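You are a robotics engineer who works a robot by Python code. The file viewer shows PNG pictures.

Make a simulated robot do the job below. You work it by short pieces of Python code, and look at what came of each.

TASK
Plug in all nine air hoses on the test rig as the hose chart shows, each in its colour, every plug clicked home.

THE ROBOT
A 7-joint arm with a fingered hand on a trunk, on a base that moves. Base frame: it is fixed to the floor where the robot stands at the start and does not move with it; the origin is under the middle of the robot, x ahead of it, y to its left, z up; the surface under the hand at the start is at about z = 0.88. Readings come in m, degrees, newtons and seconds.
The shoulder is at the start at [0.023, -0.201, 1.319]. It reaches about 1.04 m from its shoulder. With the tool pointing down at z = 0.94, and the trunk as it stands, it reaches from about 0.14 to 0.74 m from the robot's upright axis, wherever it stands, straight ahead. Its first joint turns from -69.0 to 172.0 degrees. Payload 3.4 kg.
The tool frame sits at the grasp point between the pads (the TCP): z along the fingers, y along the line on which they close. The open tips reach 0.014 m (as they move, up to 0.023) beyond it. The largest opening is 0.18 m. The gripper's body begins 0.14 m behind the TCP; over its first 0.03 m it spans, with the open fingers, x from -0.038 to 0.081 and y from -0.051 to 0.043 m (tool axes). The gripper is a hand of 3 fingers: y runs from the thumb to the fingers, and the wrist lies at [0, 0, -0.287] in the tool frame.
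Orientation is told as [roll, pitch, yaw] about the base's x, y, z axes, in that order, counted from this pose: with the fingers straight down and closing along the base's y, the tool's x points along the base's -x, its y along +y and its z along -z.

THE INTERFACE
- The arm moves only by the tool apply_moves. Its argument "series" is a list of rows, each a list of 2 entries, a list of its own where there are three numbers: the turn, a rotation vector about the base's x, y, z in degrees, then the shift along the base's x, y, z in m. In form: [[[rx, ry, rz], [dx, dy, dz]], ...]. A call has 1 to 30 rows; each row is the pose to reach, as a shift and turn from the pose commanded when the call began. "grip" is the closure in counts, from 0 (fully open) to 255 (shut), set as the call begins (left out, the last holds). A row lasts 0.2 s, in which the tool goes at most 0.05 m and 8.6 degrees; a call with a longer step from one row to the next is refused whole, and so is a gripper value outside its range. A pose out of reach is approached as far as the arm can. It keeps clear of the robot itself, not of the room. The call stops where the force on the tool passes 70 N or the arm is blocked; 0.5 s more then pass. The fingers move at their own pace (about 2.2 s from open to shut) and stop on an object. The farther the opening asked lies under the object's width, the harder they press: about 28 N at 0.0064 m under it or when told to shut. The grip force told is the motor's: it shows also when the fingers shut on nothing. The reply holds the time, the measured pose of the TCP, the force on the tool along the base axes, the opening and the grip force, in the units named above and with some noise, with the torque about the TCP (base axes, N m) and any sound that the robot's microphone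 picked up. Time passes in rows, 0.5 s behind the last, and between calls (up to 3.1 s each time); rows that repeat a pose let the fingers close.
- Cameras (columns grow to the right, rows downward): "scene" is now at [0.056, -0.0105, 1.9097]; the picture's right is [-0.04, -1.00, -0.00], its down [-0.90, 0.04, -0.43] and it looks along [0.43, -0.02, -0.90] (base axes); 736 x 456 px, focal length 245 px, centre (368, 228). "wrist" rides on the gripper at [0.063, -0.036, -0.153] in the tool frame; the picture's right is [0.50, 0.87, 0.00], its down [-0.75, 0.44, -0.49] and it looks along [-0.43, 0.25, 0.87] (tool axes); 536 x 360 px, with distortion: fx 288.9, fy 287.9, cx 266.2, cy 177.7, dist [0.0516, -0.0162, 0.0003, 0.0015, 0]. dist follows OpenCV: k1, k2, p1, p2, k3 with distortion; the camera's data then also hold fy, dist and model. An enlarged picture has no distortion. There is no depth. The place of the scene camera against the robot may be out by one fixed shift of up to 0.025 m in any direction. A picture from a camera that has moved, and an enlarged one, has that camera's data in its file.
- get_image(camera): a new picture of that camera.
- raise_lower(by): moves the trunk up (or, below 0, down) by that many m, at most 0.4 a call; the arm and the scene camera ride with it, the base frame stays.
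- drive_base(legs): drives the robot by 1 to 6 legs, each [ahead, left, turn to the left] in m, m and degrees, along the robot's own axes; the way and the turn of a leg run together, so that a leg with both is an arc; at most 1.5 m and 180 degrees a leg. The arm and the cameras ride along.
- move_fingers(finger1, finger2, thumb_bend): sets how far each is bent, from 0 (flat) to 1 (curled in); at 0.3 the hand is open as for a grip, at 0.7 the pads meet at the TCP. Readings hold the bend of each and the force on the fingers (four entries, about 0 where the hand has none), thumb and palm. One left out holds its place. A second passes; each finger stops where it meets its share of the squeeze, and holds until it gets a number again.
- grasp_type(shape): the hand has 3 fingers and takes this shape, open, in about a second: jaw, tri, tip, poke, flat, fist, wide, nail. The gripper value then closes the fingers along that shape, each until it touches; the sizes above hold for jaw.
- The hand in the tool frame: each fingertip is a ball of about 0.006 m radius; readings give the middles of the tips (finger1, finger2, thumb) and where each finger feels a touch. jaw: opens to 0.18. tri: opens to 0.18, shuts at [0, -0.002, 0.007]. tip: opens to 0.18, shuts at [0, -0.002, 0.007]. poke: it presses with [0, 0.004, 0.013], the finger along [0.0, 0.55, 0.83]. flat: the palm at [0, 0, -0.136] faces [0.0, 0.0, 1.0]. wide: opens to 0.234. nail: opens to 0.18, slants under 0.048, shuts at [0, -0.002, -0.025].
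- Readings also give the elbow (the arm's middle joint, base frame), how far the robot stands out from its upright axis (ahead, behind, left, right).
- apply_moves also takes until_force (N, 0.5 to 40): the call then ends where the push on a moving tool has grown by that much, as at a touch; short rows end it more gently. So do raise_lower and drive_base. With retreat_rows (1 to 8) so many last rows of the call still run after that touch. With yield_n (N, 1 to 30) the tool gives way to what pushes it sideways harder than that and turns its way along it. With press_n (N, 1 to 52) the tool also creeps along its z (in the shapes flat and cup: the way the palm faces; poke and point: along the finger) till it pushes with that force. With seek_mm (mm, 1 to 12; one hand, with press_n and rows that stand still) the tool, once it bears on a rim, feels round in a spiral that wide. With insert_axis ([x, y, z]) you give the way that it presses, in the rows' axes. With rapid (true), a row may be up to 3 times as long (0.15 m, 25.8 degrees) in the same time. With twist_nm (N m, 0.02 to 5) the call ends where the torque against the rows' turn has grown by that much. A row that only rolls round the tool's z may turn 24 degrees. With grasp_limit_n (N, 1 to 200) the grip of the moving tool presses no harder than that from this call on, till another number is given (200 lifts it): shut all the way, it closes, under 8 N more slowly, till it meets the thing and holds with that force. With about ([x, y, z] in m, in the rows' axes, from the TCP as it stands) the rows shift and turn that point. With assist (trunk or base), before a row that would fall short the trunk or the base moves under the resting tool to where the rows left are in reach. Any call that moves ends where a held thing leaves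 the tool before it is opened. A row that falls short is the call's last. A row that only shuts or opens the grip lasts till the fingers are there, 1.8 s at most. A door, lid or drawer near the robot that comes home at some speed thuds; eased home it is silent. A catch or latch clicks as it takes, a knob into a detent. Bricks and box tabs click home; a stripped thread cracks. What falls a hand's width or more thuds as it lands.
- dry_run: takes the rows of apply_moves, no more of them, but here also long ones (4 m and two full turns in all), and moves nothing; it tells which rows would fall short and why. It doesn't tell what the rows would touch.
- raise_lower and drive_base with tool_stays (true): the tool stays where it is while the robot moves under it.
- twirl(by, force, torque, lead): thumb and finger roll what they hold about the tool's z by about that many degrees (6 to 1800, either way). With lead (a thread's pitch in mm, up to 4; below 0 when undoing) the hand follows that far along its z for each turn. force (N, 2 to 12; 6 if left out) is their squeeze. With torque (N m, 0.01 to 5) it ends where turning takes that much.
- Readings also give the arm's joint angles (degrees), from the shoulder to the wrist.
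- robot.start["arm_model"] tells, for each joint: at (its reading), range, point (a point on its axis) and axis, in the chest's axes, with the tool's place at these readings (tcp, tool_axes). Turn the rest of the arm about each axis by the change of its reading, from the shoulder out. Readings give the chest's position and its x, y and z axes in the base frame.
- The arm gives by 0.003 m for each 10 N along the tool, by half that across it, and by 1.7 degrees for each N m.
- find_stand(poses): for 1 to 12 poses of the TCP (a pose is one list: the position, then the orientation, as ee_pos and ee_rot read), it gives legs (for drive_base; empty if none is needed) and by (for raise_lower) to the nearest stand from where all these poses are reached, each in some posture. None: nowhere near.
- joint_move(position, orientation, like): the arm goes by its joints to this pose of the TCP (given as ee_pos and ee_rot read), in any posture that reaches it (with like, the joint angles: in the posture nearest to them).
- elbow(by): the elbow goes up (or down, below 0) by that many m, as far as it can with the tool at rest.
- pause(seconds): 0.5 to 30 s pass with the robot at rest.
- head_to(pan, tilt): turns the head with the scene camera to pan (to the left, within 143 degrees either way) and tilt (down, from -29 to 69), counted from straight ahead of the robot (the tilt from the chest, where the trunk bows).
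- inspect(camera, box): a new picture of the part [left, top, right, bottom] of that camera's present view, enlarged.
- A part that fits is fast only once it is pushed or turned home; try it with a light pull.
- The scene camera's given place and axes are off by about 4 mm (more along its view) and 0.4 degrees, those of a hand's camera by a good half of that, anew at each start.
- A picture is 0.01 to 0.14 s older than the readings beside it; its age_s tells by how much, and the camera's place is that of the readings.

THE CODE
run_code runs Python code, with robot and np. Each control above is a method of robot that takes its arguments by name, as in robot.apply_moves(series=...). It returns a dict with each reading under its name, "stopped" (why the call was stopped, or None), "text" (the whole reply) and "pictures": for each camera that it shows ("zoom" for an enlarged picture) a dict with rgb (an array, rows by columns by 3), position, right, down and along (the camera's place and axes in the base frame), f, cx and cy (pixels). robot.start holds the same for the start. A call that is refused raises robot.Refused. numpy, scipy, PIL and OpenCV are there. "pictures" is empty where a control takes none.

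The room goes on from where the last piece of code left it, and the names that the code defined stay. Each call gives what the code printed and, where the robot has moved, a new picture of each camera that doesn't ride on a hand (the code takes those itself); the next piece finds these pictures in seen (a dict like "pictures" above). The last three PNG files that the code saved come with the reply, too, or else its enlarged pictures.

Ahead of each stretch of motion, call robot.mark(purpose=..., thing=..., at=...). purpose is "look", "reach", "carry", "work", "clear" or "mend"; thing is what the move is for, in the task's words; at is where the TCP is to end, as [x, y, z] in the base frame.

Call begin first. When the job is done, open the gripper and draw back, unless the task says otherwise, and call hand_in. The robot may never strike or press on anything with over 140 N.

Request:
begin()

```text
The code runs in /workdir/runs/start0.
t: 0.0
ee_pos: [0.51, -0.1227, 1.2389]
ee_rot: [0.1, 0.0, 0.1]
force: [-0.5, 0.7, 0.1]
ft_torque: [0.0, -0.03, 0.0]
width: 0.1798
grasp_force: 0.0
shape: jaw
bend: [0.3, 0.3, 0.3]
finger forces: [0.0, 0.0, 0.1, 0.0, 0.1, 0.0]
fingertips: [[0.0832, 0.0478, 0.0076], [-0.0826, 0.0482, 0.0071], [0.0001, -0.0958, 0.0065]]
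joint angles: [110.2, 37.6, -87.4, 88.0, -74.7, 105.0, 142.7]
elbow: [0.3263, -0.4104, 1.4299]
trunk travel left (down, up): [-0.425, 0.117]
robot x, y, heading: [0.0023, 0.0018, 0.2]
stands out: [0.616, 0.255, 0.238, 0.49]
chest position: [0.0067, -0.0053, 1.3188]
chest axes: [[0.9999, 0.0, -0.0117], [0.0, 1.0, 0.0039], [0.0117, -0.0039, 0.9999]]
head pan, tilt: [-2.5, 64.5]
at 0 s; pictures: scene
```

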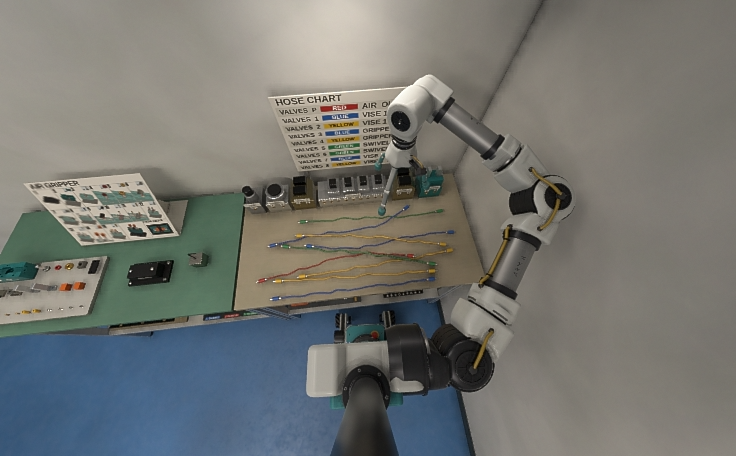

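```python
from PIL import Image
import json
print({k:v for k,v in robot.start.items() if k not in('pictures','text')})
def save(p,name,s=1):
    im=Image.fromarray(p['rgb'])
    if s!=1: im=im.resize((int(im.width*s),int(im.height*s)),Image.LANCZOS)
    im.save(name)
r=robot.inspect(camera='scene',box=[260,80,440,190]); z1=r['pictures']['zoom']; save(z1,'z1.png'); print(r['text']); print({k:v for k,v in z1.items() if k!='rgb'}, z1['rgb'].shape)
r=robot.inspect(camera='scene',box=[230,150,480,310]); z2=r['pictures']['zoom']; save(z2,'z2.png')
r=robot.get_image(camera='wrist'); w=r['pictures']['wrist']; save(w,'w.png',2);print({k:v for k,v in w.items() if k!='rgb'})
```

```text
{'stopped': None, 't': 0.0, 'ee_pos': [0.51, -0.1227, 1.2389], 'ee_rot': [0.1, 0.0, 0.1], 'force': [-0.5, 0.7, 0.1], 'ft_torque': [0.0, -0.03, 0.0], 'width': 0.1798, 'grasp_force': 0.0, 'shape': 'jaw', 'bend': [0.3, 0.3, 0.3], 'finger forces': [0.0, 0.0, 0.1, 0.0, 0.1, 0.0], 'fingertips': [[0.0832, 0.0478, 0.0076], [-0.0826, 0.0482, 0.0071], [0.0001, -0.0958, 0.0065]], 'joint angles': [110.2, 37.6, -87.4, 88.0, -74.7, 105.0, 142.7], 'elbow': [0.3263, -0.4104, 1.4299], 'trunk travel left (down, up)': [-0.425, 0.117], 'robot x, y, heading': [0.0023, 0.0018, 0.2], 'stands out': [0.616, 0.255, 0.238, 0.49], 'chest position': [0.0067, -0.0053, 1.3188], 'chest axes': [[0.9999, 0.0, -0.0117], [0.0, 1.0, 0.0039], [0.0117, -0.0039, 0.9999]], 'head pan, tilt': [-2.5, 64.5], 'arm_model': {'at': [110.17, 37.64, -87.37, 88.01, -74.7, 104.98, 142.75], 'range': [[-66.0, 170.0], [-23.0, 147.0], [-147.0, 147.0], [2.0, 144.0], [-164.0, 164.0], [-115.0, 115.0], [-172.0, 172.0]], 'point': [[0.0159, -0.1209, 0.001], [0.0159, -0.1959, 0.0013], [0.1016, -0.2662, 0.0334], [0.3195, -0.405, 0.1163], [0.4088, -0.3379, 0.1547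], [0.4964, -0.1116, 0.2169], [0.4971, -0.112, 0.1619]], 'axis': [[0.0, -1.0, 0.0039], [0.3478, -0.0036, -0.9376], [0.7425, -0.6096, 0.2778], [-0.3737, -0.0327, 0.927], [0.5814, 0.7704, 0.2616], [-0.7957, 0.6055, -0.0147], [0.0136, -0.0063, -0.9999]], 'slides': [False, False, False, False, False, False, False], 'tcp': [0.5003, -0.1134, -0.0703], 'tool_axes': [[-0.9999, 0.0002, -0.0136], [0.0003, 1.0, -0.0063], [0.0136, -0.0063, -0.9999]]}}
4.09 times; it has an f, cx and cy of its own
{'position': array([ 0.056 , -0.0105,  1.9097]), 'right': array([-0.0436, -0.999 , -0.0037]), 'down': array([-0.9031,  0.041 , -0.4274]), 'along': array([ 0.4271, -0.0153, -0.9041]), 'f': 1000.3, 'cx': 441.6, 'cy': 608.3, 'age_s': 0.098} (456, 736, 3)
{'position': array([ 0.446 , -0.1601,  1.3911]), 'right': array([-0.5003,  0.8658,  0.0024]), 'down': array([0.7545, 0.4346, 0.4919]), 'along': array([ 0.4248,  0.248 , -0.8707]), 'f': 288.9, 'cx': 266.2, 'cy': 177.7, 'fy': 287.9, 'dist': array([ 0.0516, -0.0162,  0.0003,  0.0015,  0.    ]), 'model': 'radial', 'age_s': 0.111}
at 0 s; pictures: z1.png, z2.png, w.png
```

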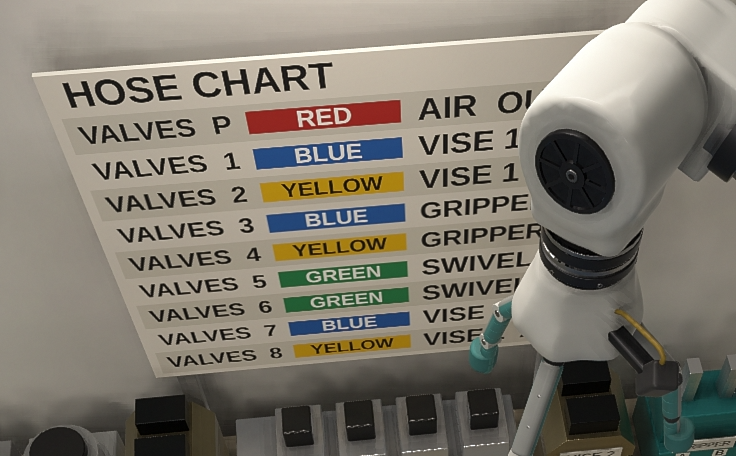

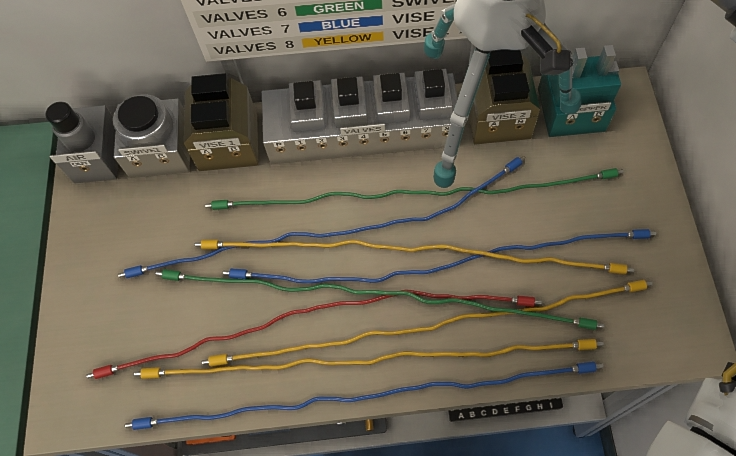

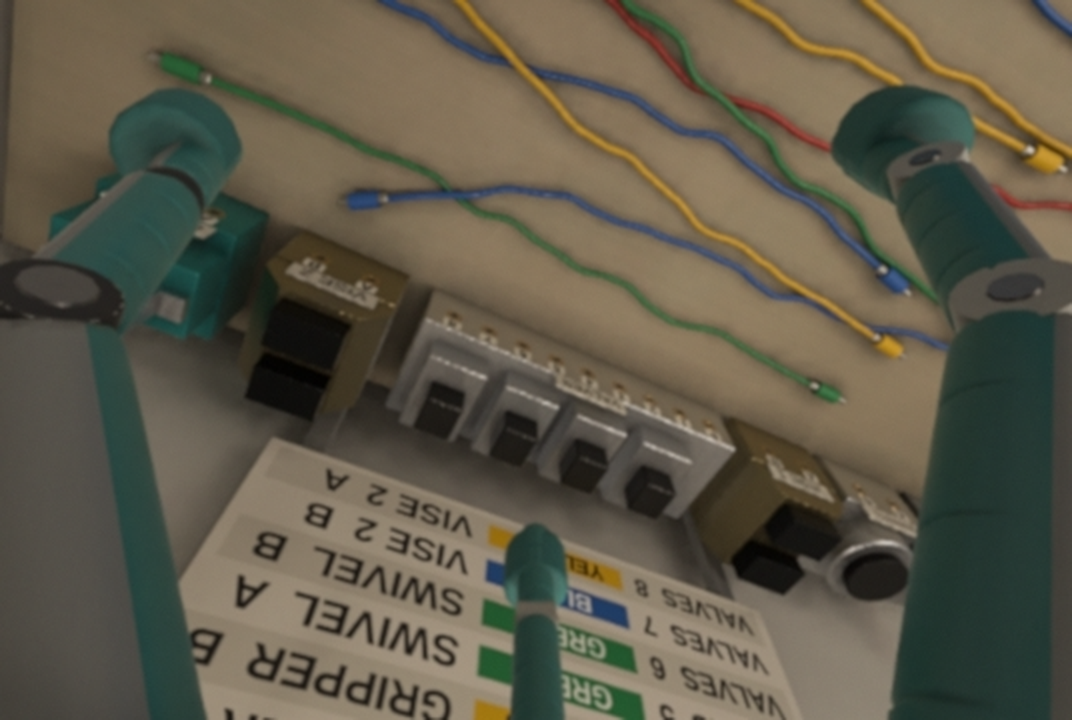

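```python
def zoom(cam,box,name=None,s=1):
    r=robot.inspect(camera=cam,box=[int(b) for b in box]); p=r['pictures']['zoom']
    if name: save(p,name,s)
    return p
za=zoom('scene',[238,165,348,233],'a.png',2)
zb=zoom('scene',[310,160,420,228],'b.png',2)
zc=zoom('scene',[365,155,475,223],'c.png',2)
print(za['f'])
```

```text
1636.8
at 0 s; pictures: a.png, b.png, c.png
```

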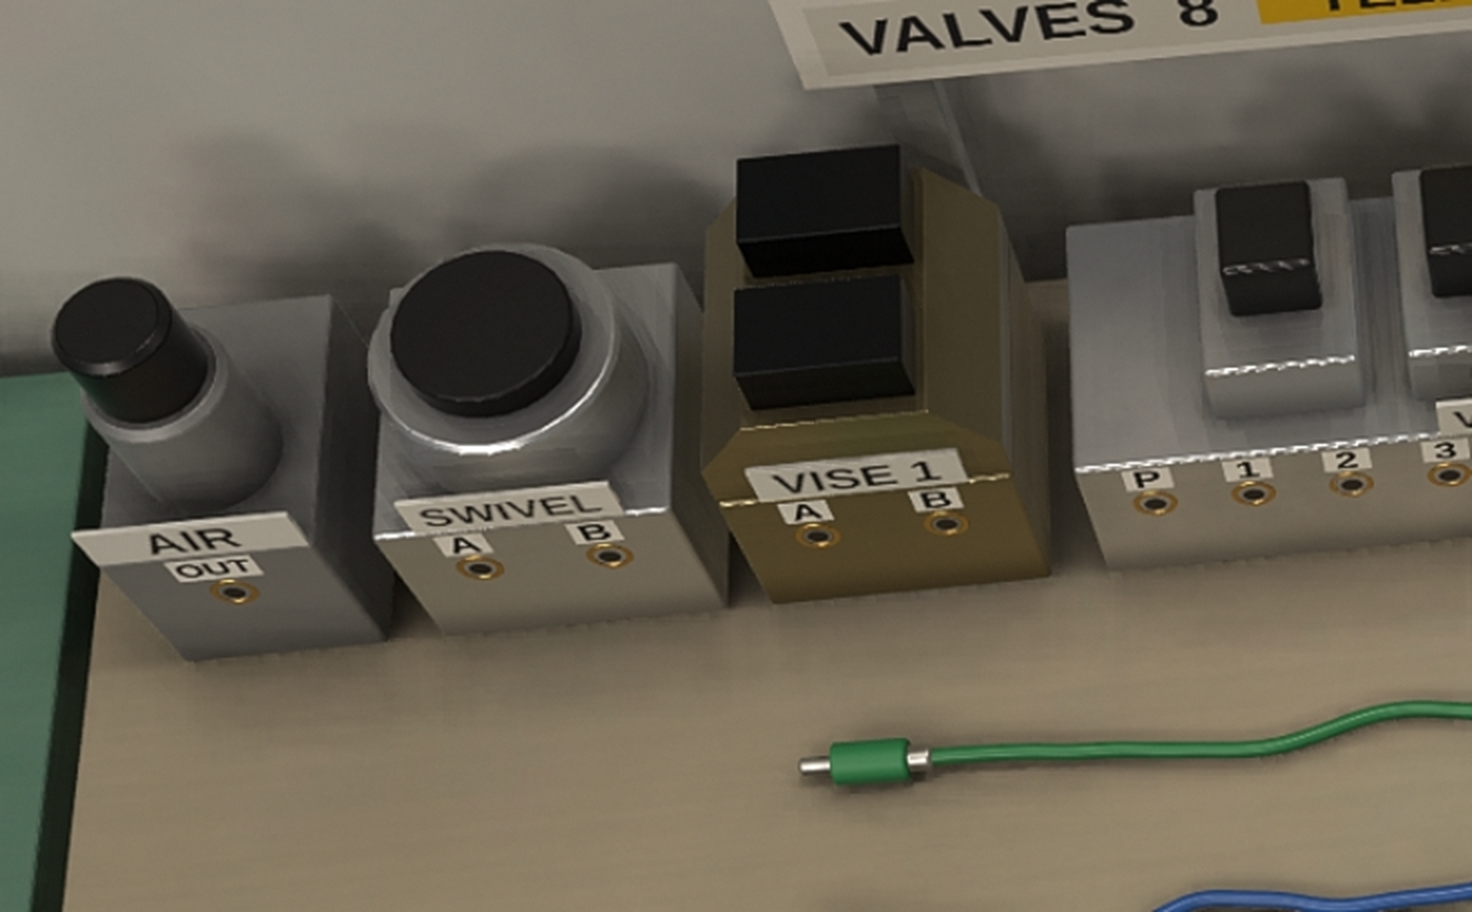

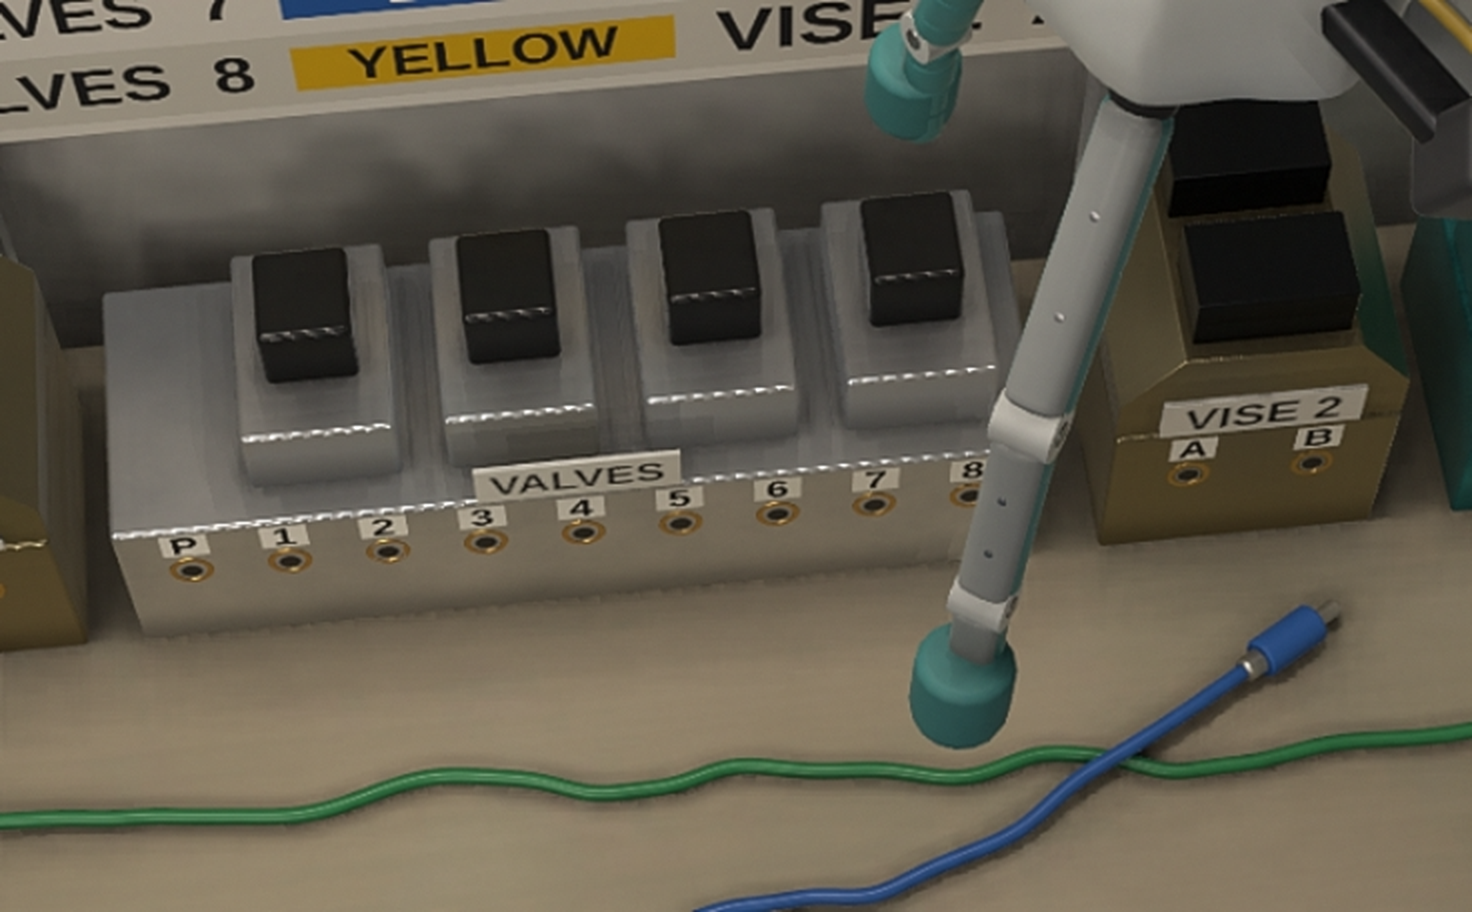

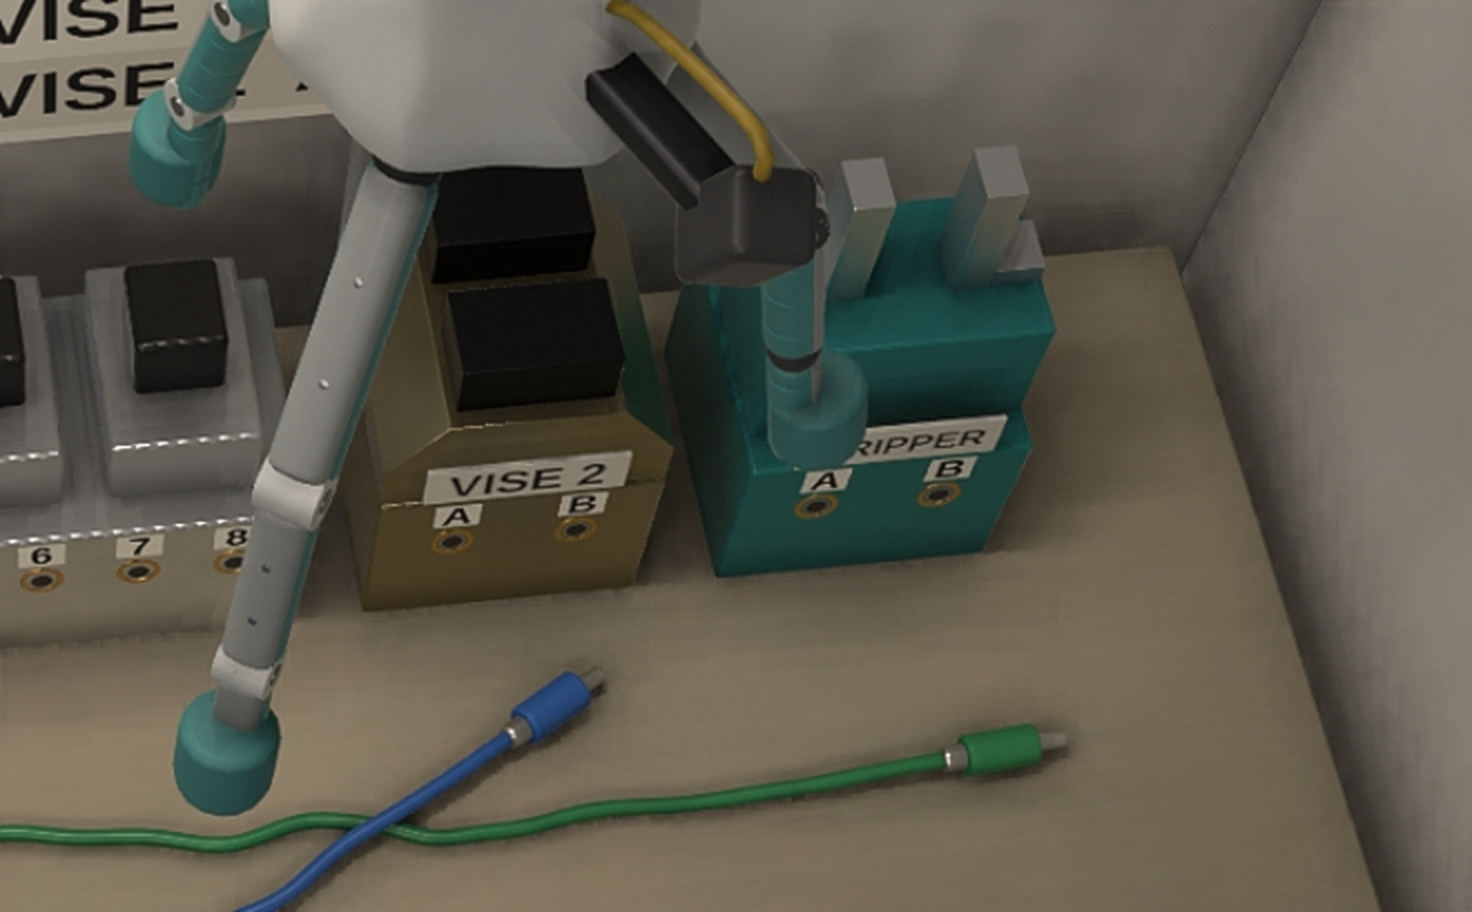

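```python
import cv2
from scipy.spatial.transform import Rotation as Rot
R0=np.diag([-1.,1,-1])
def rotm(rpy): return Rot.from_euler('xyz',rpy,degrees=True).as_matrix()@R0
def rpy_of(R): return Rot.from_matrix(R@R0.T).as_euler('xyz',degrees=True)
def camR(p):
    M=np.array([p['right'],p['down'],p['along']],float)
    U,_,Vt=np.linalg.svd(M); return U@Vt
def proj(p,X):
    X=np.atleast_2d(X); c=(X-p['position'])@camR(p).T
    x=c[:,0]/c[:,2]; y=c[:,1]/c[:,2]
    if 'dist' in p and p['dist'] is not None:
        k1,k2,p1,p2,k3=p['dist']; r2=x*x+y*y; d=1+k1*r2+k2*r2*r2+k3*r2**3
        x,y=x*d+2*p1*x*y+p2*(r2+2*x*x), y*d+p1*(r2+2*y*y)+2*p2*x*y
    return np.c_[p['cx']+p['f']*x,p['cy']+p.get('fy',p['f'])*y]
def ray(p,uv):
    u,v=uv
    if 'dist' in p and p['dist'] is not None:
        K=np.array([[p['f'],0,p['cx']],[0,p.get('fy',p['f']),p['cy']],[0,0,1]])
        x,y=cv2.undistortPoints(np.array([[[u,v]]],float),K,np.array(p['dist']))[0,0]
    else: x,y=(u-p['cx'])/p['f'],(v-p['cy'])/p.get('fy',p['f'])
    d=camR(p).T@np.array([x,y,1.]); return np.array(p['position']),d/np.linalg.norm(d)
def onz(p,uv,z):
    o,d=ray(p,uv); return o+d*(z-o[2])/d[2]
def tri(rays):
    A=np.zeros((3,3));b=np.zeros(3)
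    for o,d in rays:
        M=np.eye(3)-np.outer(d,d);A+=M;b+=M@o
    X=np.linalg.solve(A,b); return X,[np.linalg.norm(np.cross(X-o,d)) for o,d in rays]
def draw(p,pts,name,s=2,rad=None):
    im=cv2.resize(p['rgb'],None,fx=s,fy=s,interpolation=cv2.INTER_CUBIC).copy()
    for X in pts:
        uv=(proj(p,X)[0]+0.5)*s-0.5
        if np.abs(uv).max()>1e4: continue
        dep=(np.array(X)-p['position'])@p['along']
        rr=3 if rad is None else int(rad/dep*p['f']*s)
        cv2.circle(im,(int(round(uv[0])),int(round(uv[1]))),max(rr,1),(255,0,255),1)
    Image.fromarray(im).save(name)
st=robot.start
tips=np.array(st['ee_pos'])+np.array(st['fingertips'])@rotm(st['ee_rot']).T
zf=zoom('scene',[355,135,465,225]); draw(zf,tips,'a.png',2,0.006)
zw=zoom('wrist',[380,20,536,170]); draw(zw,tips,'b.png',2,0.006)
zw2=zoom('wrist',[220,240,330,340]); draw(zw2,tips,'c.png',2,0.006)
print({k:v for k,v in zw.items() if k!='rgb'},zw['rgb'].shape)
```

```text
{'position': array([ 0.446 , -0.1601,  1.3911]), 'right': array([-0.5003,  0.8658,  0.0024]), 'down': array([0.7545, 0.4346, 0.4919]), 'along': array([ 0.4248,  0.248 , -0.8707]), 'f': 699.2, 'cx': -120.2, 'cy': 375.4, 'age_s': 0.111} (357, 536, 3)
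at 0 s; pictures: a.png, b.png, c.png
```

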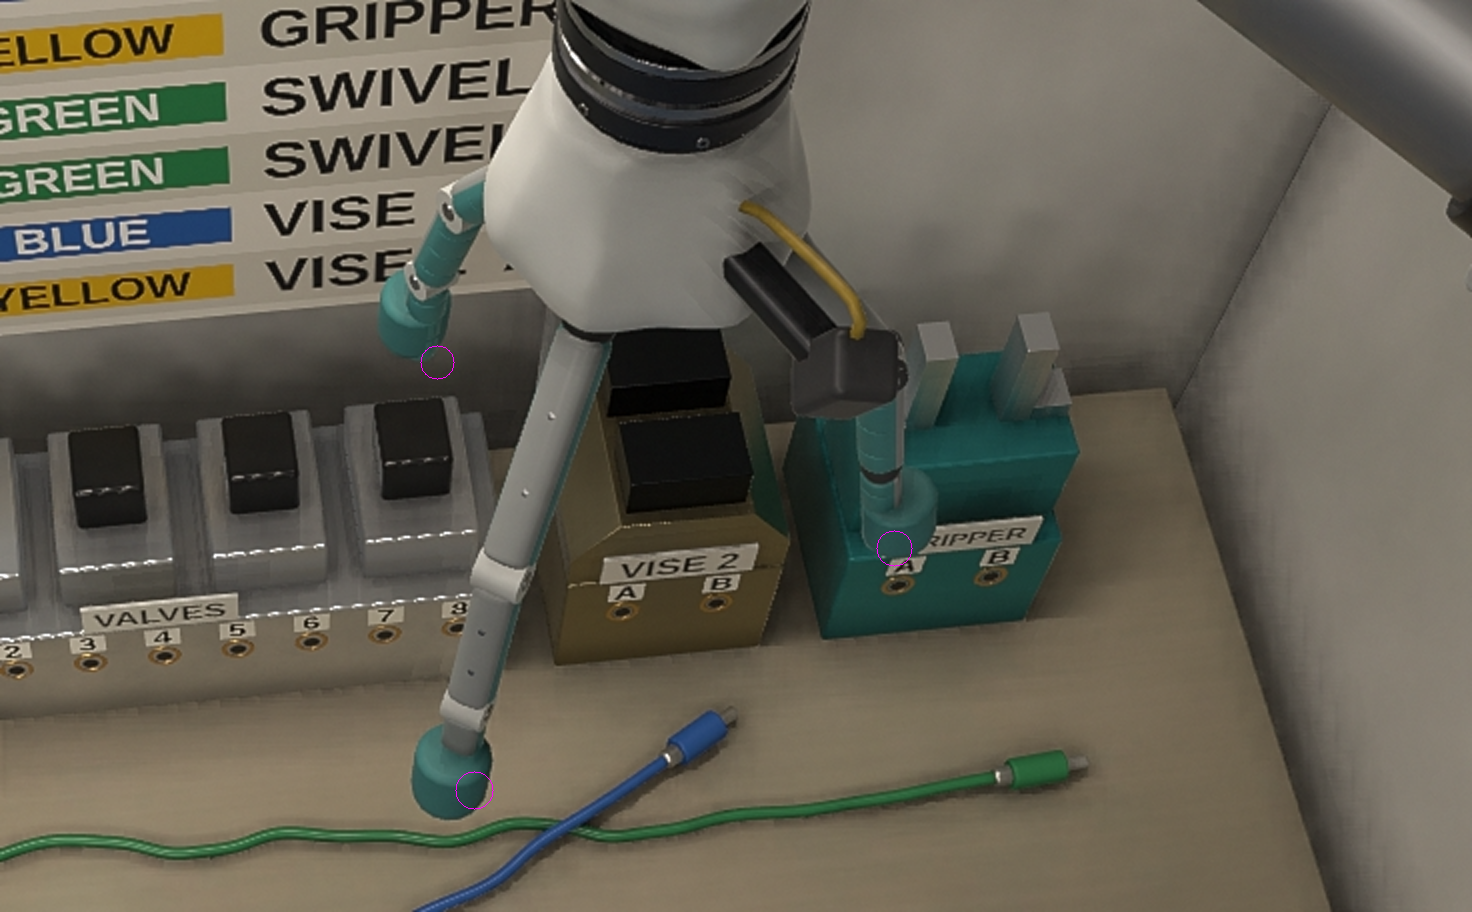

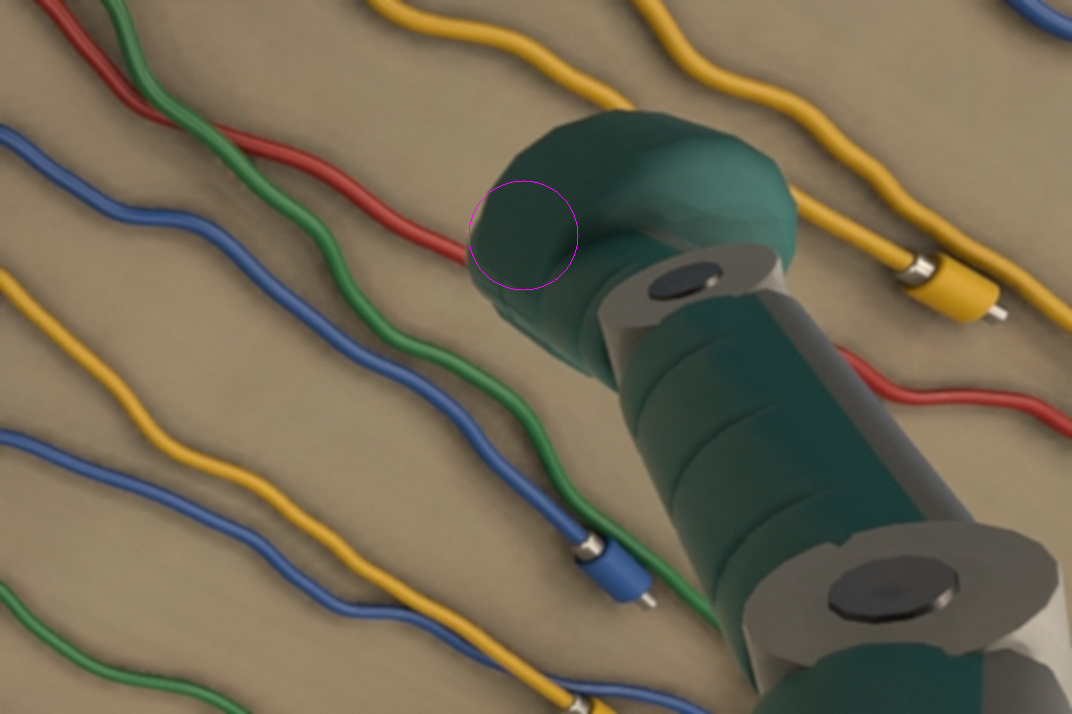

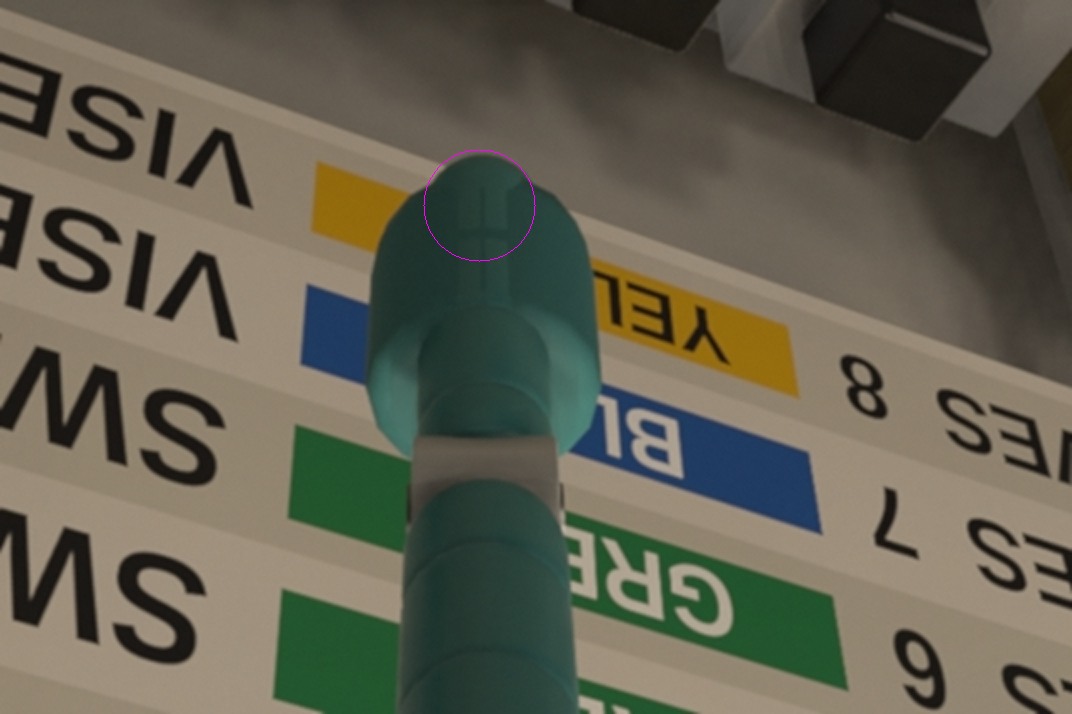

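```python
wa=zoom('wrist',[195,130,300,200],'a.png',2)
wb=zoom('wrist',[275,170,380,240],'b.png',2)
wc=zoom('wrist',[60,10,210,110],'c.png',2)
```

```text
at 0 s; pictures: a.png, b.png, c.png
```

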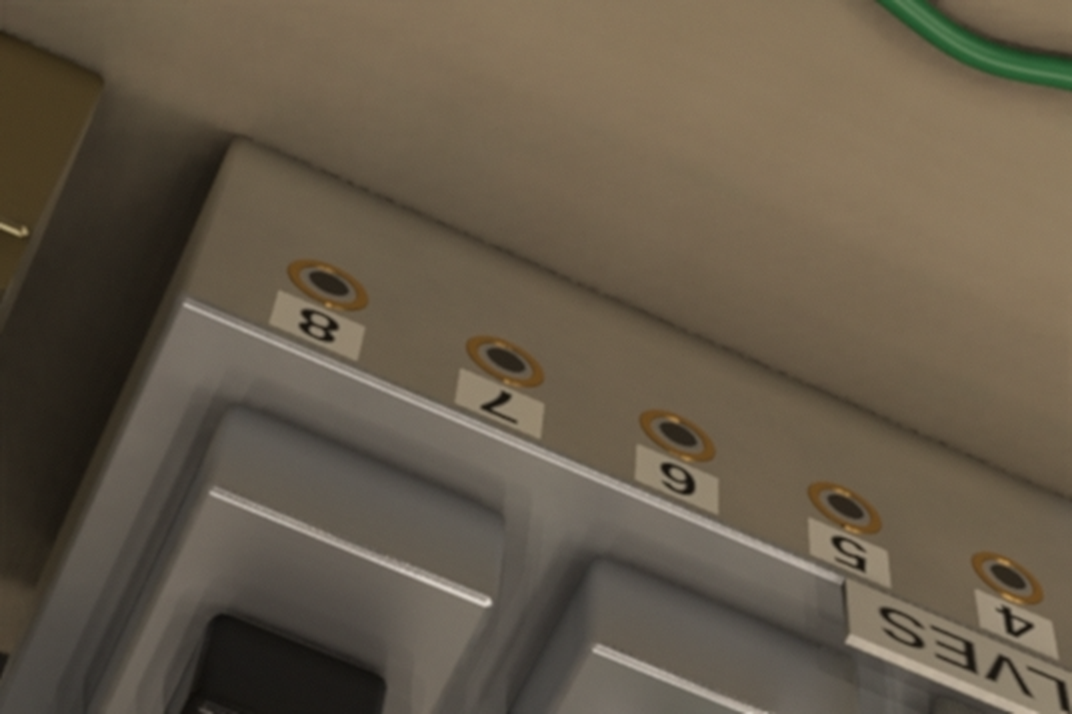

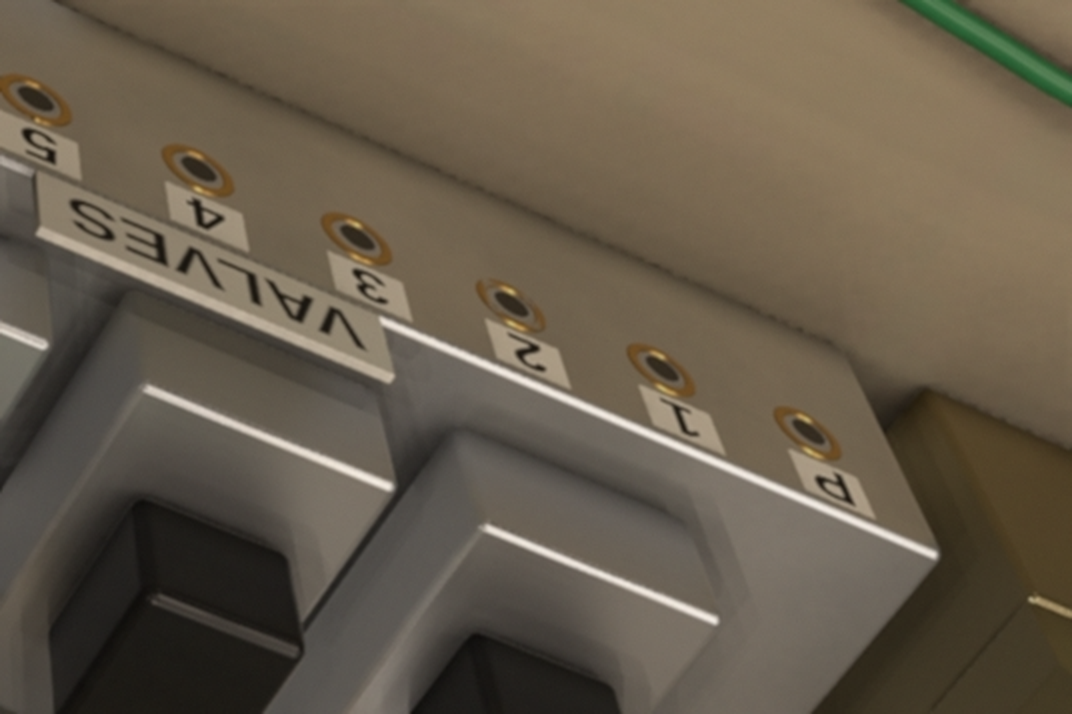

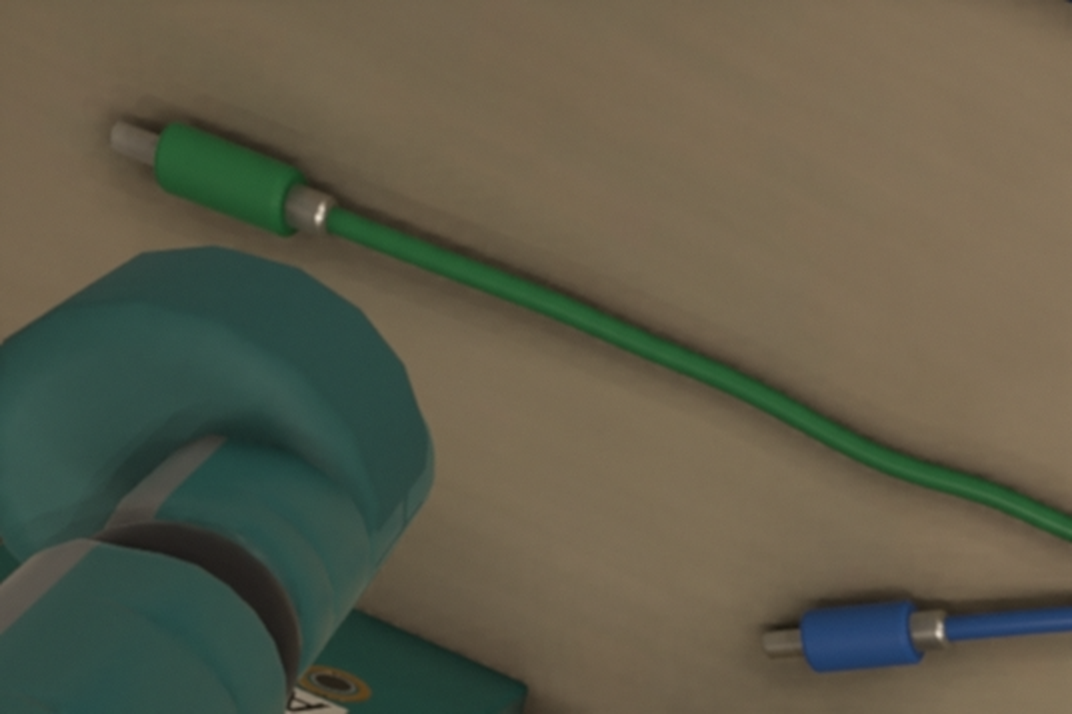

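```python
def h(u,v,s=2): return ((u+0.5)/s-0.5,(v+0.5)/s-0.5)
S={'P':(zb,191,570),'1':(zb,290,561),'2':(zb,388,551),'3':(zb,486,542),'4':(zb,583,532),'5':(zb,680,523),'6':(zb,777,513),'7':(zb,873,504),'8':(zb,969,495),
   'gtip':(zc,1066,740),'btip':(zc,602,675),'vl':(zb,147,637),'vtl':(zb,112,538)}
W={'P':(wb,807,432),'1':(wb,660,370),'2':(wb,510,305),'3':(wb,356,239),'4':(wb,198,170),'5':(wa,844,507),'6':(wa,677,435),'7':(wa,505,361),'8':(wa,328,284),
   'gtip':(wc,114,137),'btip':(wc,764,645),'vl':(wb,843,347),'vtl':(wb,937,554)}
for k in S:
    X,e=tri([ray(S[k][0],h(*S[k][1:])),ray(W[k][0],h(*W[k][1:]))]); print(k,X.round(4),np.round(e,4))
print('plug dims')
for a in [(114,137),(158,152),(293,203),(330,215)]: print(onz(wc,h(*a),0.888).round(4))
print(np.linalg.norm(onz(wc,h(235,139),0.888)-onz(wc,h(208,209),0.888)))
for nm,uv in dict(tfl=(234,310),tfr=(486,279),tbr=(452,174),tbl=(244,194)).items(): print(nm,onz(st['pictures']['scene'],uv,0.88).round(3))
for uv in [(457,390),(473,455)]: print('wall floor',onz(st['pictures']['scene'],uv,0).round(3))
```

```text
P [0.6639 0.1723 0.9152] [0.0042 0.0042]
1 [0.6662 0.1374 0.9154] [0.004 0.004]
2 [0.6684 0.1027 0.9157] [0.0042 0.0042]
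3 [0.6705 0.0679 0.916 ] [0.0041 0.0041]
4 [0.6726 0.0333 0.9163] [0.0043 0.0043]
5 [ 0.675  -0.0013  0.9159] [0.0044 0.0044]
6 [ 0.6767 -0.0361  0.9173] [0.0045 0.0045]
7 [ 0.6786 -0.0706  0.9179] [0.0046 0.0046]
8 [ 0.6797 -0.105   0.9198] [0.0046 0.0046]
gtip [ 0.6018 -0.3876  0.9139] [0.0002 0.0002]
btip [ 0.6352 -0.2328  0.9126] [0.003 0.003]
vl [0.662  0.1949 0.8725] [0.0048 0.0048]
vtl [0.6635 0.1958 0.9393] [0.004 0.004]
plug dims
[ 0.6102 -0.3998  0.888 ]
[ 0.6084 -0.3909  0.888 ]
[ 0.6038 -0.3631  0.888 ]
[ 0.6022 -0.3554  0.888 ]
0.016851474870599292
tfl [0.202 0.527 0.88 ]
tfr [ 0.281 -0.516  0.88 ]
tbr [ 0.832 -0.477  0.88 ]
tbl [0.758 0.583 0.88 ]
wall floor [-0.244 -0.576  0.   ]
wall floor [-0.574 -0.606  0.   ]
at 0 s; pictures: none, as the robot has not moved
```

```python
from scipy.optimize import least_squares
am=st['arm_model']; q0=np.array(am['at']); AP=np.array(am['point']); AA=np.array(am['axis']); AA/=np.linalg.norm(AA,axis=1)[:,None]
QR=np.array(am['range']); T0=np.array(am['tcp']); TR0=np.array(am['tool_axes']).T
def fk(q,cp,cR):
    R=np.eye(3);t=np.zeros(3);pts=[]
    for i in range(7):
        pts.append(R@AP[i]+t)
        Ri=Rot.from_rotvec(AA[i]*np.radians(q[i]-q0[i])).as_matrix()
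        t=t+R@(AP[i]-Ri@AP[i]); R=R@Ri
    return cp+cR@(R@T0+t), cR@R@TR0, cp+np.array(pts)@cR.T
cp0=np.array(st['chest position']); cR0=np.array(st['chest axes']).T
p,R,pts=fk(st['joint angles'],cp0,cR0); print(p,rpy_of(R),pts.round(3))
def Rz(a): return Rot.from_euler('z',a,degrees=True).as_matrix()
def Ry(a): return Rot.from_euler('y',a,degrees=True).as_matrix()
def Rx(a): return Rot.from_euler('x',a,degrees=True).as_matrix()
def Rg(yaw,tilt,roll=0): return Rz(yaw)@Rx(roll)@Ry(-tilt)@R0
print(Rg(0,30).round(2))
def ik(P,R,qs,cp,cR,w=0.0003):
    def f(q):
        p,Rq,_=fk(q,cp,cR)
        return np.r_[(p-P)*100,Rot.from_matrix(Rq@R.T).as_rotvec()*30,w*(q-qs)]
    s=least_squares(f,np.clip(qs,QR[:,0]+1,QR[:,1]-1),bounds=(QR[:,0],QR[:,1]))
    return s.x,np.linalg.norm(f(s.x)[:6]),fk(s.x,cp,cR)[2][3]
for dy in (0,0.2):
  cp=cp0+[0,dy,0]
  print('dy',dy)
  for nm,P,yaw in [('V4',[0.65,0.03,0.92],4),('AIR',[0.62,0.47,0.92],4),('GR',[0.67,-0.35,0.92],4),('Lfar',[0.53,0.27,0.89],94),('Lnear',[0.26,0.36,0.89],100),('Rfar',[0.6,-0.38,0.89],-80),('Rnear',[0.31,-0.28,0.89],-85),('Rg2',[0.37,-0.3,0.89],-100)]:
    q=np.array(st['joint angles']);P0=np.array(st['ee_pos'])+[0,dy,0]
    for s in np.linspace(0.1,1,10):
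        q,e,el=ik(P0+(np.array(P)-P0)*s,Rg(yaw*s,30*s),q,cp,cR0)
    print(nm,q.round(0),round(e,2),el.round(2))
zbse=zoom('scene',[280,270,460,420],'a.png',2)
```

```text
[ 0.50608582 -0.11832065  1.2422756 ] [-0.18582703 -0.10791047  0.05676448] [[ 0.023 -0.126  1.319]
 [ 0.023 -0.201  1.319]
 [ 0.109 -0.272  1.35 ]
 [ 0.328 -0.411  1.43 ]
 [ 0.417 -0.344  1.468]
 [ 0.506 -0.117  1.529]
 [ 0.506 -0.118  1.474]]
[[-0.87  0.    0.5 ]
 [ 0.    1.    0.  ]
 [-0.5   0.   -0.87]]
dy 0
V4 [  86.   20. -101.   85. -123.   65.  162.] 0.0 [ 0.39 -0.3   1.28]
AIR [  69.  -23.  -78.   48. -144.   65.  156.] 10.57 [ 0.34 -0.02  1.2 ]
GR [  81.   62.  -97.   84. -106.   47.  116.] 0.0 [ 0.23 -0.52  1.28]
Lfar [ 70.   3. -88.  61. -88.  57.  47.] 0.0 [ 0.38 -0.19  1.18]
Lnear [  74.   -8. -102.   89. -107.   50.   90.] 0.0 [ 0.38 -0.12  1.21]
Rfar [  40.   34.  -23.   84. -164.  110.  172.] 3.66 [ 0.25 -0.4   1.08]
Rnear [ 155.  147. -147.  144. -145.  115.  172.] 15.4 [-0.09 -0.43  1.02]
Rg2 [ 104.   53. -147.   77.  -60.   65.  172.] 26.9 [ 0.27 -0.5   1.35]
dy 0.2
V4 [  84.   46.  -99.   95. -121.   57.  146.] 0.0 [ 0.31 -0.26  1.28]
AIR [  85.  -16. -104.   54. -117.   67.  165.] 0.0 [0.38 0.13 1.28]
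GR [ 74.  69. -92.  62. -78.  42.  74.] 0.0 [ 0.18 -0.35  1.27]
Lfar [ 69.  30. -88.  81. -83.  57.  39.] 0.0 [ 0.35 -0.17  1.19]
Lnear [  75.   22. -104.  117. -112.   50.   88.] 0.0 [ 0.37 -0.12  1.21]
Rfar [  45.   52.  -35.   70. -150.   91.  172.] 0.0 [ 0.22 -0.29  1.16]
Rnear [ -17.   39.   22.  131. -164.  115.  172.] 1.12 [-0.04 -0.25  1.03]
Rg2 [  -5.   38.   22.  117. -164.  115.  172.] 5.52 [ 0.02 -0.25  1.02]
at 0 s; pictures: a.png
```

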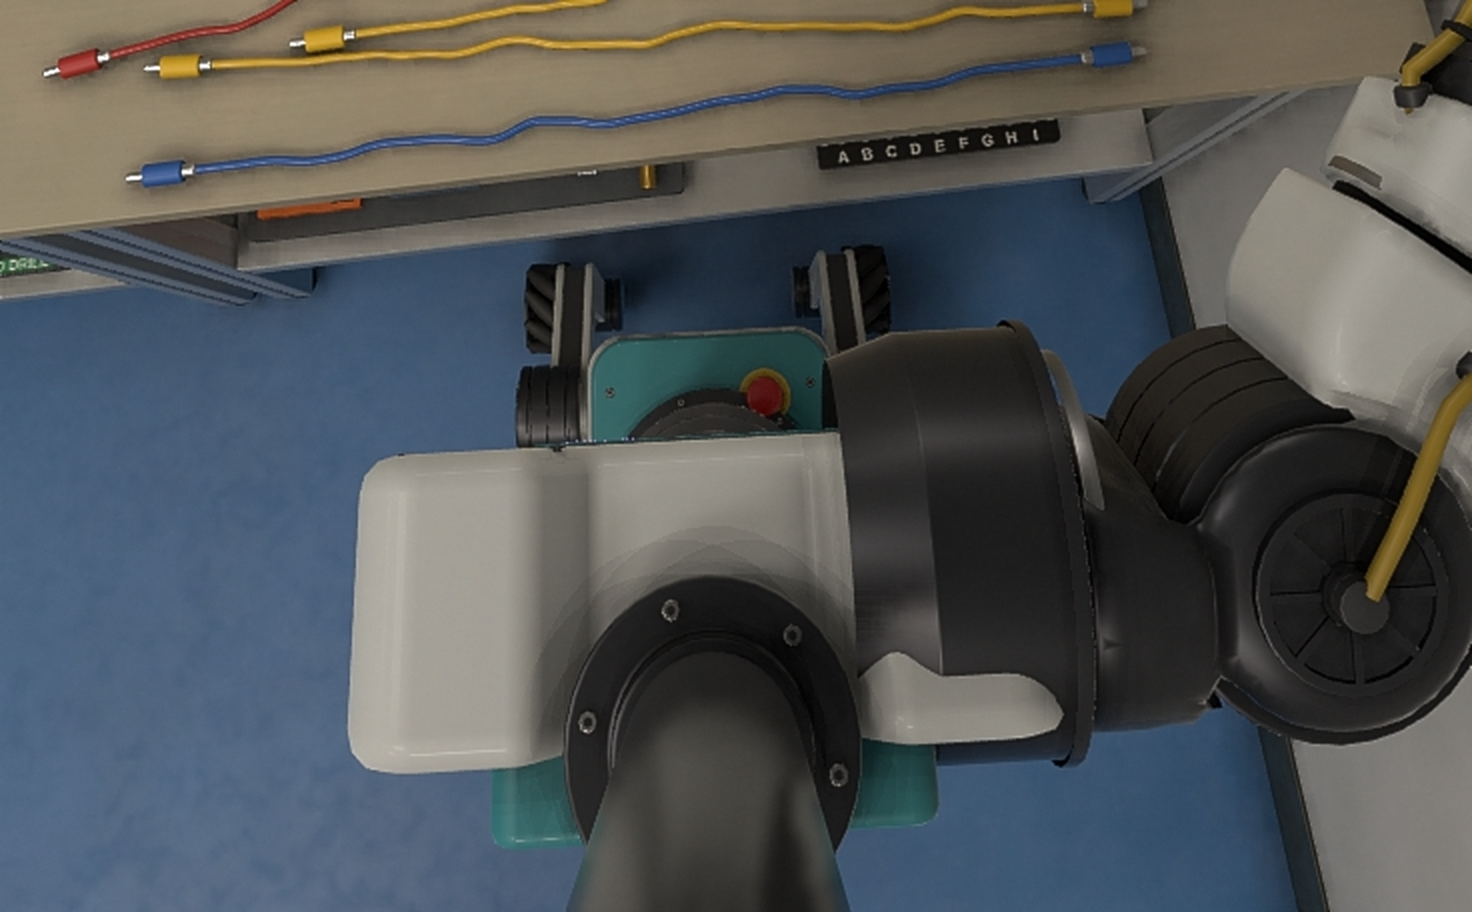

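```python
def f(x):
    sh=x[:3]; res=[]; Z=[]
    for k in S:
        o,d=ray(S[k][0],h(*S[k][1:])); X,e=tri([(o+sh,d),ray(W[k][0],h(*W[k][1:]))])
        res.append(e[0]*1000)
        if k in('gtip','btip'): res.append((X[2]-0.888)*500)
        elif k=='vl': res.append((X[2]-0.88)*500)
        elif k!='vtl': res.append((X[2]-x[3])*500)
    return np.array(res)
s=least_squares(f,[0,0,0,0.92]); print(s.x,s.fun.round(1)); sh0=s.x[:3]
for k in S:
    o,d=ray(S[k][0],h(*S[k][1:])); print(k,tri([(o+sh0,d),ray(W[k][0],h(*W[k][1:]))])[0].round(4))
def sh_(p,sh): q=dict(p); q['position']=np.array(p['position'])+sh; return q
z2s=sh_(z2,sh0)
hoses=dict(G1=((218,205),(610,175)),B1=((132,272),(514,165)),Y1=((208,244),(620,268)),B2=((237,273),(642,234)),G2=((170,275),(588,323)),R=((102,372),(525,300)),Y2=((217,360),(637,286)),Y3=((148,373),(588,344)),B3=((140,424),(587,368)))
for k,(a,b) in hoses.items():
    A=onz(z2s,a,0.888);B=onz(z2s,b,0.888);print(k,A.round(3),B.round(3),np.linalg.norm(A-B).round(3))
zs=sh_(zbse,sh0)
for nm,uv,z in [('rleg',(1090,203),0),('lleg',(310,295),0),('wheelL',(545,263),0.07),('wheelR',(870,245),0.07),('wall',(1170,200),0.1),('wall',(1320,900),0.1),('edge',(5,232),0.88),('edge',(1400,72),0.88)]: print(nm,onz(zs,h(*uv),z).round(3))
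def Rg(yaw,tilt,roll=0): return Rz(yaw)@Rx(roll)@Ry(-tilt)@Rz(180)@R0
for dy,dz in ((0.2,0),(0.26,0),(0.26,0.08)):
  cp=cp0+[-0.02,dy,dz]
  print('dy',dy,dz)
  qm,e,el=ik(np.array([0.55,0.03,0.98]),Rg(4,28),np.array([84,46,-99,95,-121,57,-34.]),cp,cR0)
  for nm,P,yaw in [('V4',[0.65,0.03,0.92],4),('AIR',[0.62,0.49,0.92],4),('GR',[0.67,-0.35,0.92],4),('Lfar',[0.53,0.27,0.89],94),('Lnear',[0.25,0.36,0.89],100),('Rfar',[0.6,-0.38,0.89],-80),('Rnear',[0.31,-0.28,0.89],-85),('Rg2',[0.37,-0.3,0.89],-100)]:
    q=qm.copy();P0=np.array([0.55,0.03,0.98])
    for s in np.linspace(0.1,1,10):
        q,e,el=ik(P0+(np.array(P)-P0)*s,Rg(yaw*s,28),q,cp,cR0)
    print(nm,q.round(0),round(e,2),el.round(2))
```

```text
[ 7.30126034e-05 -6.41608795e-03 -1.14264503e-02  9.24905854e-01] [ 0.3 -0.3  0.1 -0.2  0.2  0.   0.1  0.2  0.3  0.3  0.4 -0.1  0.5  0.3
  0.5  0.   0.6 -0.2  0.1 -0.4  0.1 -0.6  0.8  0.9  0.2]
P [0.6558 0.1635 0.9243]
1 [0.6579 0.1293 0.9246]
2 [0.6601 0.0953 0.9249]
3 [0.6621 0.0613 0.9252]
4 [0.6643 0.0274 0.9254]
5 [ 0.6668 -0.0064  0.9247]
6 [ 0.6687 -0.0404  0.9255]
7 [ 0.6712 -0.0741  0.9249]
8 [ 0.6735 -0.1079  0.9246]
gtip [ 0.6104 -0.4     0.8873]
btip [ 0.6445 -0.2396  0.8869]
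vl [0.6542 0.186  0.8819]
vtl [0.6552 0.1864 0.9481]
G1 [0.578 0.268 0.888] [ 0.604 -0.376  0.888] 0.645
B1 [0.467 0.393 0.888] [ 0.631 -0.22   0.888] 0.635
Y1 [0.51  0.279 0.888] [ 0.44  -0.364  0.888] 0.647
B2 [0.458 0.23  0.888] [ 0.496 -0.409  0.888] 0.64
G2 [0.46  0.334 0.888] [ 0.354 -0.301  0.888] 0.643
R [0.312 0.418 0.888] [ 0.394 -0.211  0.888] 0.634
Y2 [0.323 0.251 0.888] [ 0.409 -0.385  0.888] 0.642
Y3 [0.308 0.351 0.888] [ 0.322 -0.296  0.888] 0.646
B3 [0.236 0.354 0.888] [ 0.287 -0.289  0.888] 0.644
rleg [ 0.309 -0.472  0.   ]
lleg [0.245 0.481 0.   ]
wheelL [0.261 0.191 0.07 ]
wheelR [ 0.264 -0.19   0.07 ]
wall [ 0.295 -0.541  0.1  ]
wall [-0.368 -0.574  0.1  ]
edge [0.205 0.453 0.88 ]
edge [ 0.269 -0.486  0.88 ]
dy 0.2 0
V4 [  84.   44.  -98.   89. -116.   57.  -39.] 0.0 [ 0.3  -0.24  1.28]
AIR [  79.  -20.  -92.   41. -124.   69.  -26.] 0.0 [0.35 0.16 1.25]
GR [  76.   64.  -93.   55.  -77.   46. -109.] 0.0 [ 0.19 -0.33  1.27]
Lfar [  74.   28.  -95.   77.  -79.   56. -143.] 0.0 [ 0.34 -0.15  1.22]
Lnear [  82.   19. -110.  116. -108.   45.  -89.] 0.0 [ 0.37 -0.1   1.25]
Rfar [  80.   55.  -96.   59. -117.   73.    2.] 0.0 [ 0.25 -0.3   1.27]
Rnear [  78.   83. -103.  122. -127.   88.   40.] 0.0 [ 0.07 -0.38  1.3 ]
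Rg2 [  78.   75.  -99.  104. -119.   90.   45.] 0.0 [ 0.13 -0.36  1.29]
dy 0.26 0
V4 [  84.   50.  -99.   88. -113.   54.  -47.] 0.0 [ 0.27 -0.22  1.28]
AIR [  80.   -9.  -93.   57. -124.   71.  -22.] 0.0 [0.37 0.15 1.25]
GR [  73.   62.  -91.   42.  -68.   48. -122.] 0.0 [ 0.2  -0.27  1.26]
Lfar [  74.   35.  -95.   79.  -76.   56. -148.] 0.0 [ 0.32 -0.14  1.22]
Lnear [  81.   30. -110.  121. -108.   46.  -95.] 0.0 [ 0.35 -0.11  1.25]
Rfar [  79.   55.  -96.   50. -114.   69.   -6.] 0.0 [ 0.24 -0.24  1.27]
Rnear [  80.   90. -104.  117. -127.   82.   31.] 0.0 [ 0.03 -0.33  1.31]
Rg2 [  80.   79. -100.   99. -119.   86.   37.] 0.0 [ 0.1  -0.31  1.29]
dy 0.26 0.08
V4 [  78.   47. -101.   82. -118.   47.  -45.] 0.0 [ 0.28 -0.2   1.33]
AIR [  72.  -11.  -94.   49. -130.   65.  -23.] 0.0 [0.35 0.17 1.28]
GR [  63.   56.  -87.   33.  -61.   43. -131.] 0.0 [ 0.22 -0.24  1.29]
Lfar [  69.   32.  -98.   72.  -75.   50. -155.] 0.0 [ 0.32 -0.12  1.27]
Lnear [  80.   24. -121.  114. -114.   35.  -93.] 0.0 [ 0.35 -0.08  1.32]
Rfar [  71.   50.  -94.   40. -113.   61.   -7.] 0.0 [ 0.26 -0.21  1.3 ]
Rnear [  69.   83. -104.  110. -132.   73.   38.] 0.0 [ 0.07 -0.32  1.36]
Rg2 [  69.   74.  -99.   93. -122.   78.   40.] 0.0 [ 0.13 -0.3   1.34]
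at 0 s; pictures: none, as the robot has not moved
```

```python
tiles0=[zoom('scene',[x,y,x+122,y+76]) for y in (190,240) for x in (245,305,365)]
robot.mark(purpose='reach',thing='air hoses on the test rig',at=[0.475,0.107,1.239])
r=robot.drive_base(legs=[[-0.035,0.23,0]]); print(r['text'])
last=r
```

```text
t: 2.4
ee_pos: [0.4754, 0.1062, 1.2402]
ee_rot: [0.1, 0.0, 0.0]
force: [-0.6, 0.5, 0.3]
ft_torque: [0.0, 0.02, -0.01]
width: 0.1798
grasp_force: 0.1
shape: jaw
bend: [0.3, 0.3, 0.3]
finger forces: [0.0, 0.0, 0.1, 0.1, 0.0, 0.0]
fingertips: [[0.0832, 0.0478, 0.0076], [-0.0826, 0.0482, 0.0071], [0.0001, -0.0958, 0.0065]]
joint angles: [110.2, 37.6, -87.4, 88.0, -74.6, 105.0, 142.8]
elbow: [0.2932, -0.183, 1.4281]
trunk travel left (down, up): [-0.425, 0.117]
robot x, y, heading: [-0.0334, 0.2262, -0.0]
stands out: [0.616, 0.273, 0.251, 0.489]
chest position: [-0.0273, 0.2243, 1.3184]
chest axes: [[0.9999, -0.0014, -0.0117], [0.0014, 1.0, 0.0035], [0.0117, -0.0035, 0.9999]]
head pan, tilt: [-2.5, 64.5]
at 2 s; pictures: scene, 018_zoom.png, 019_zoom.png, 020_zoom.png
```

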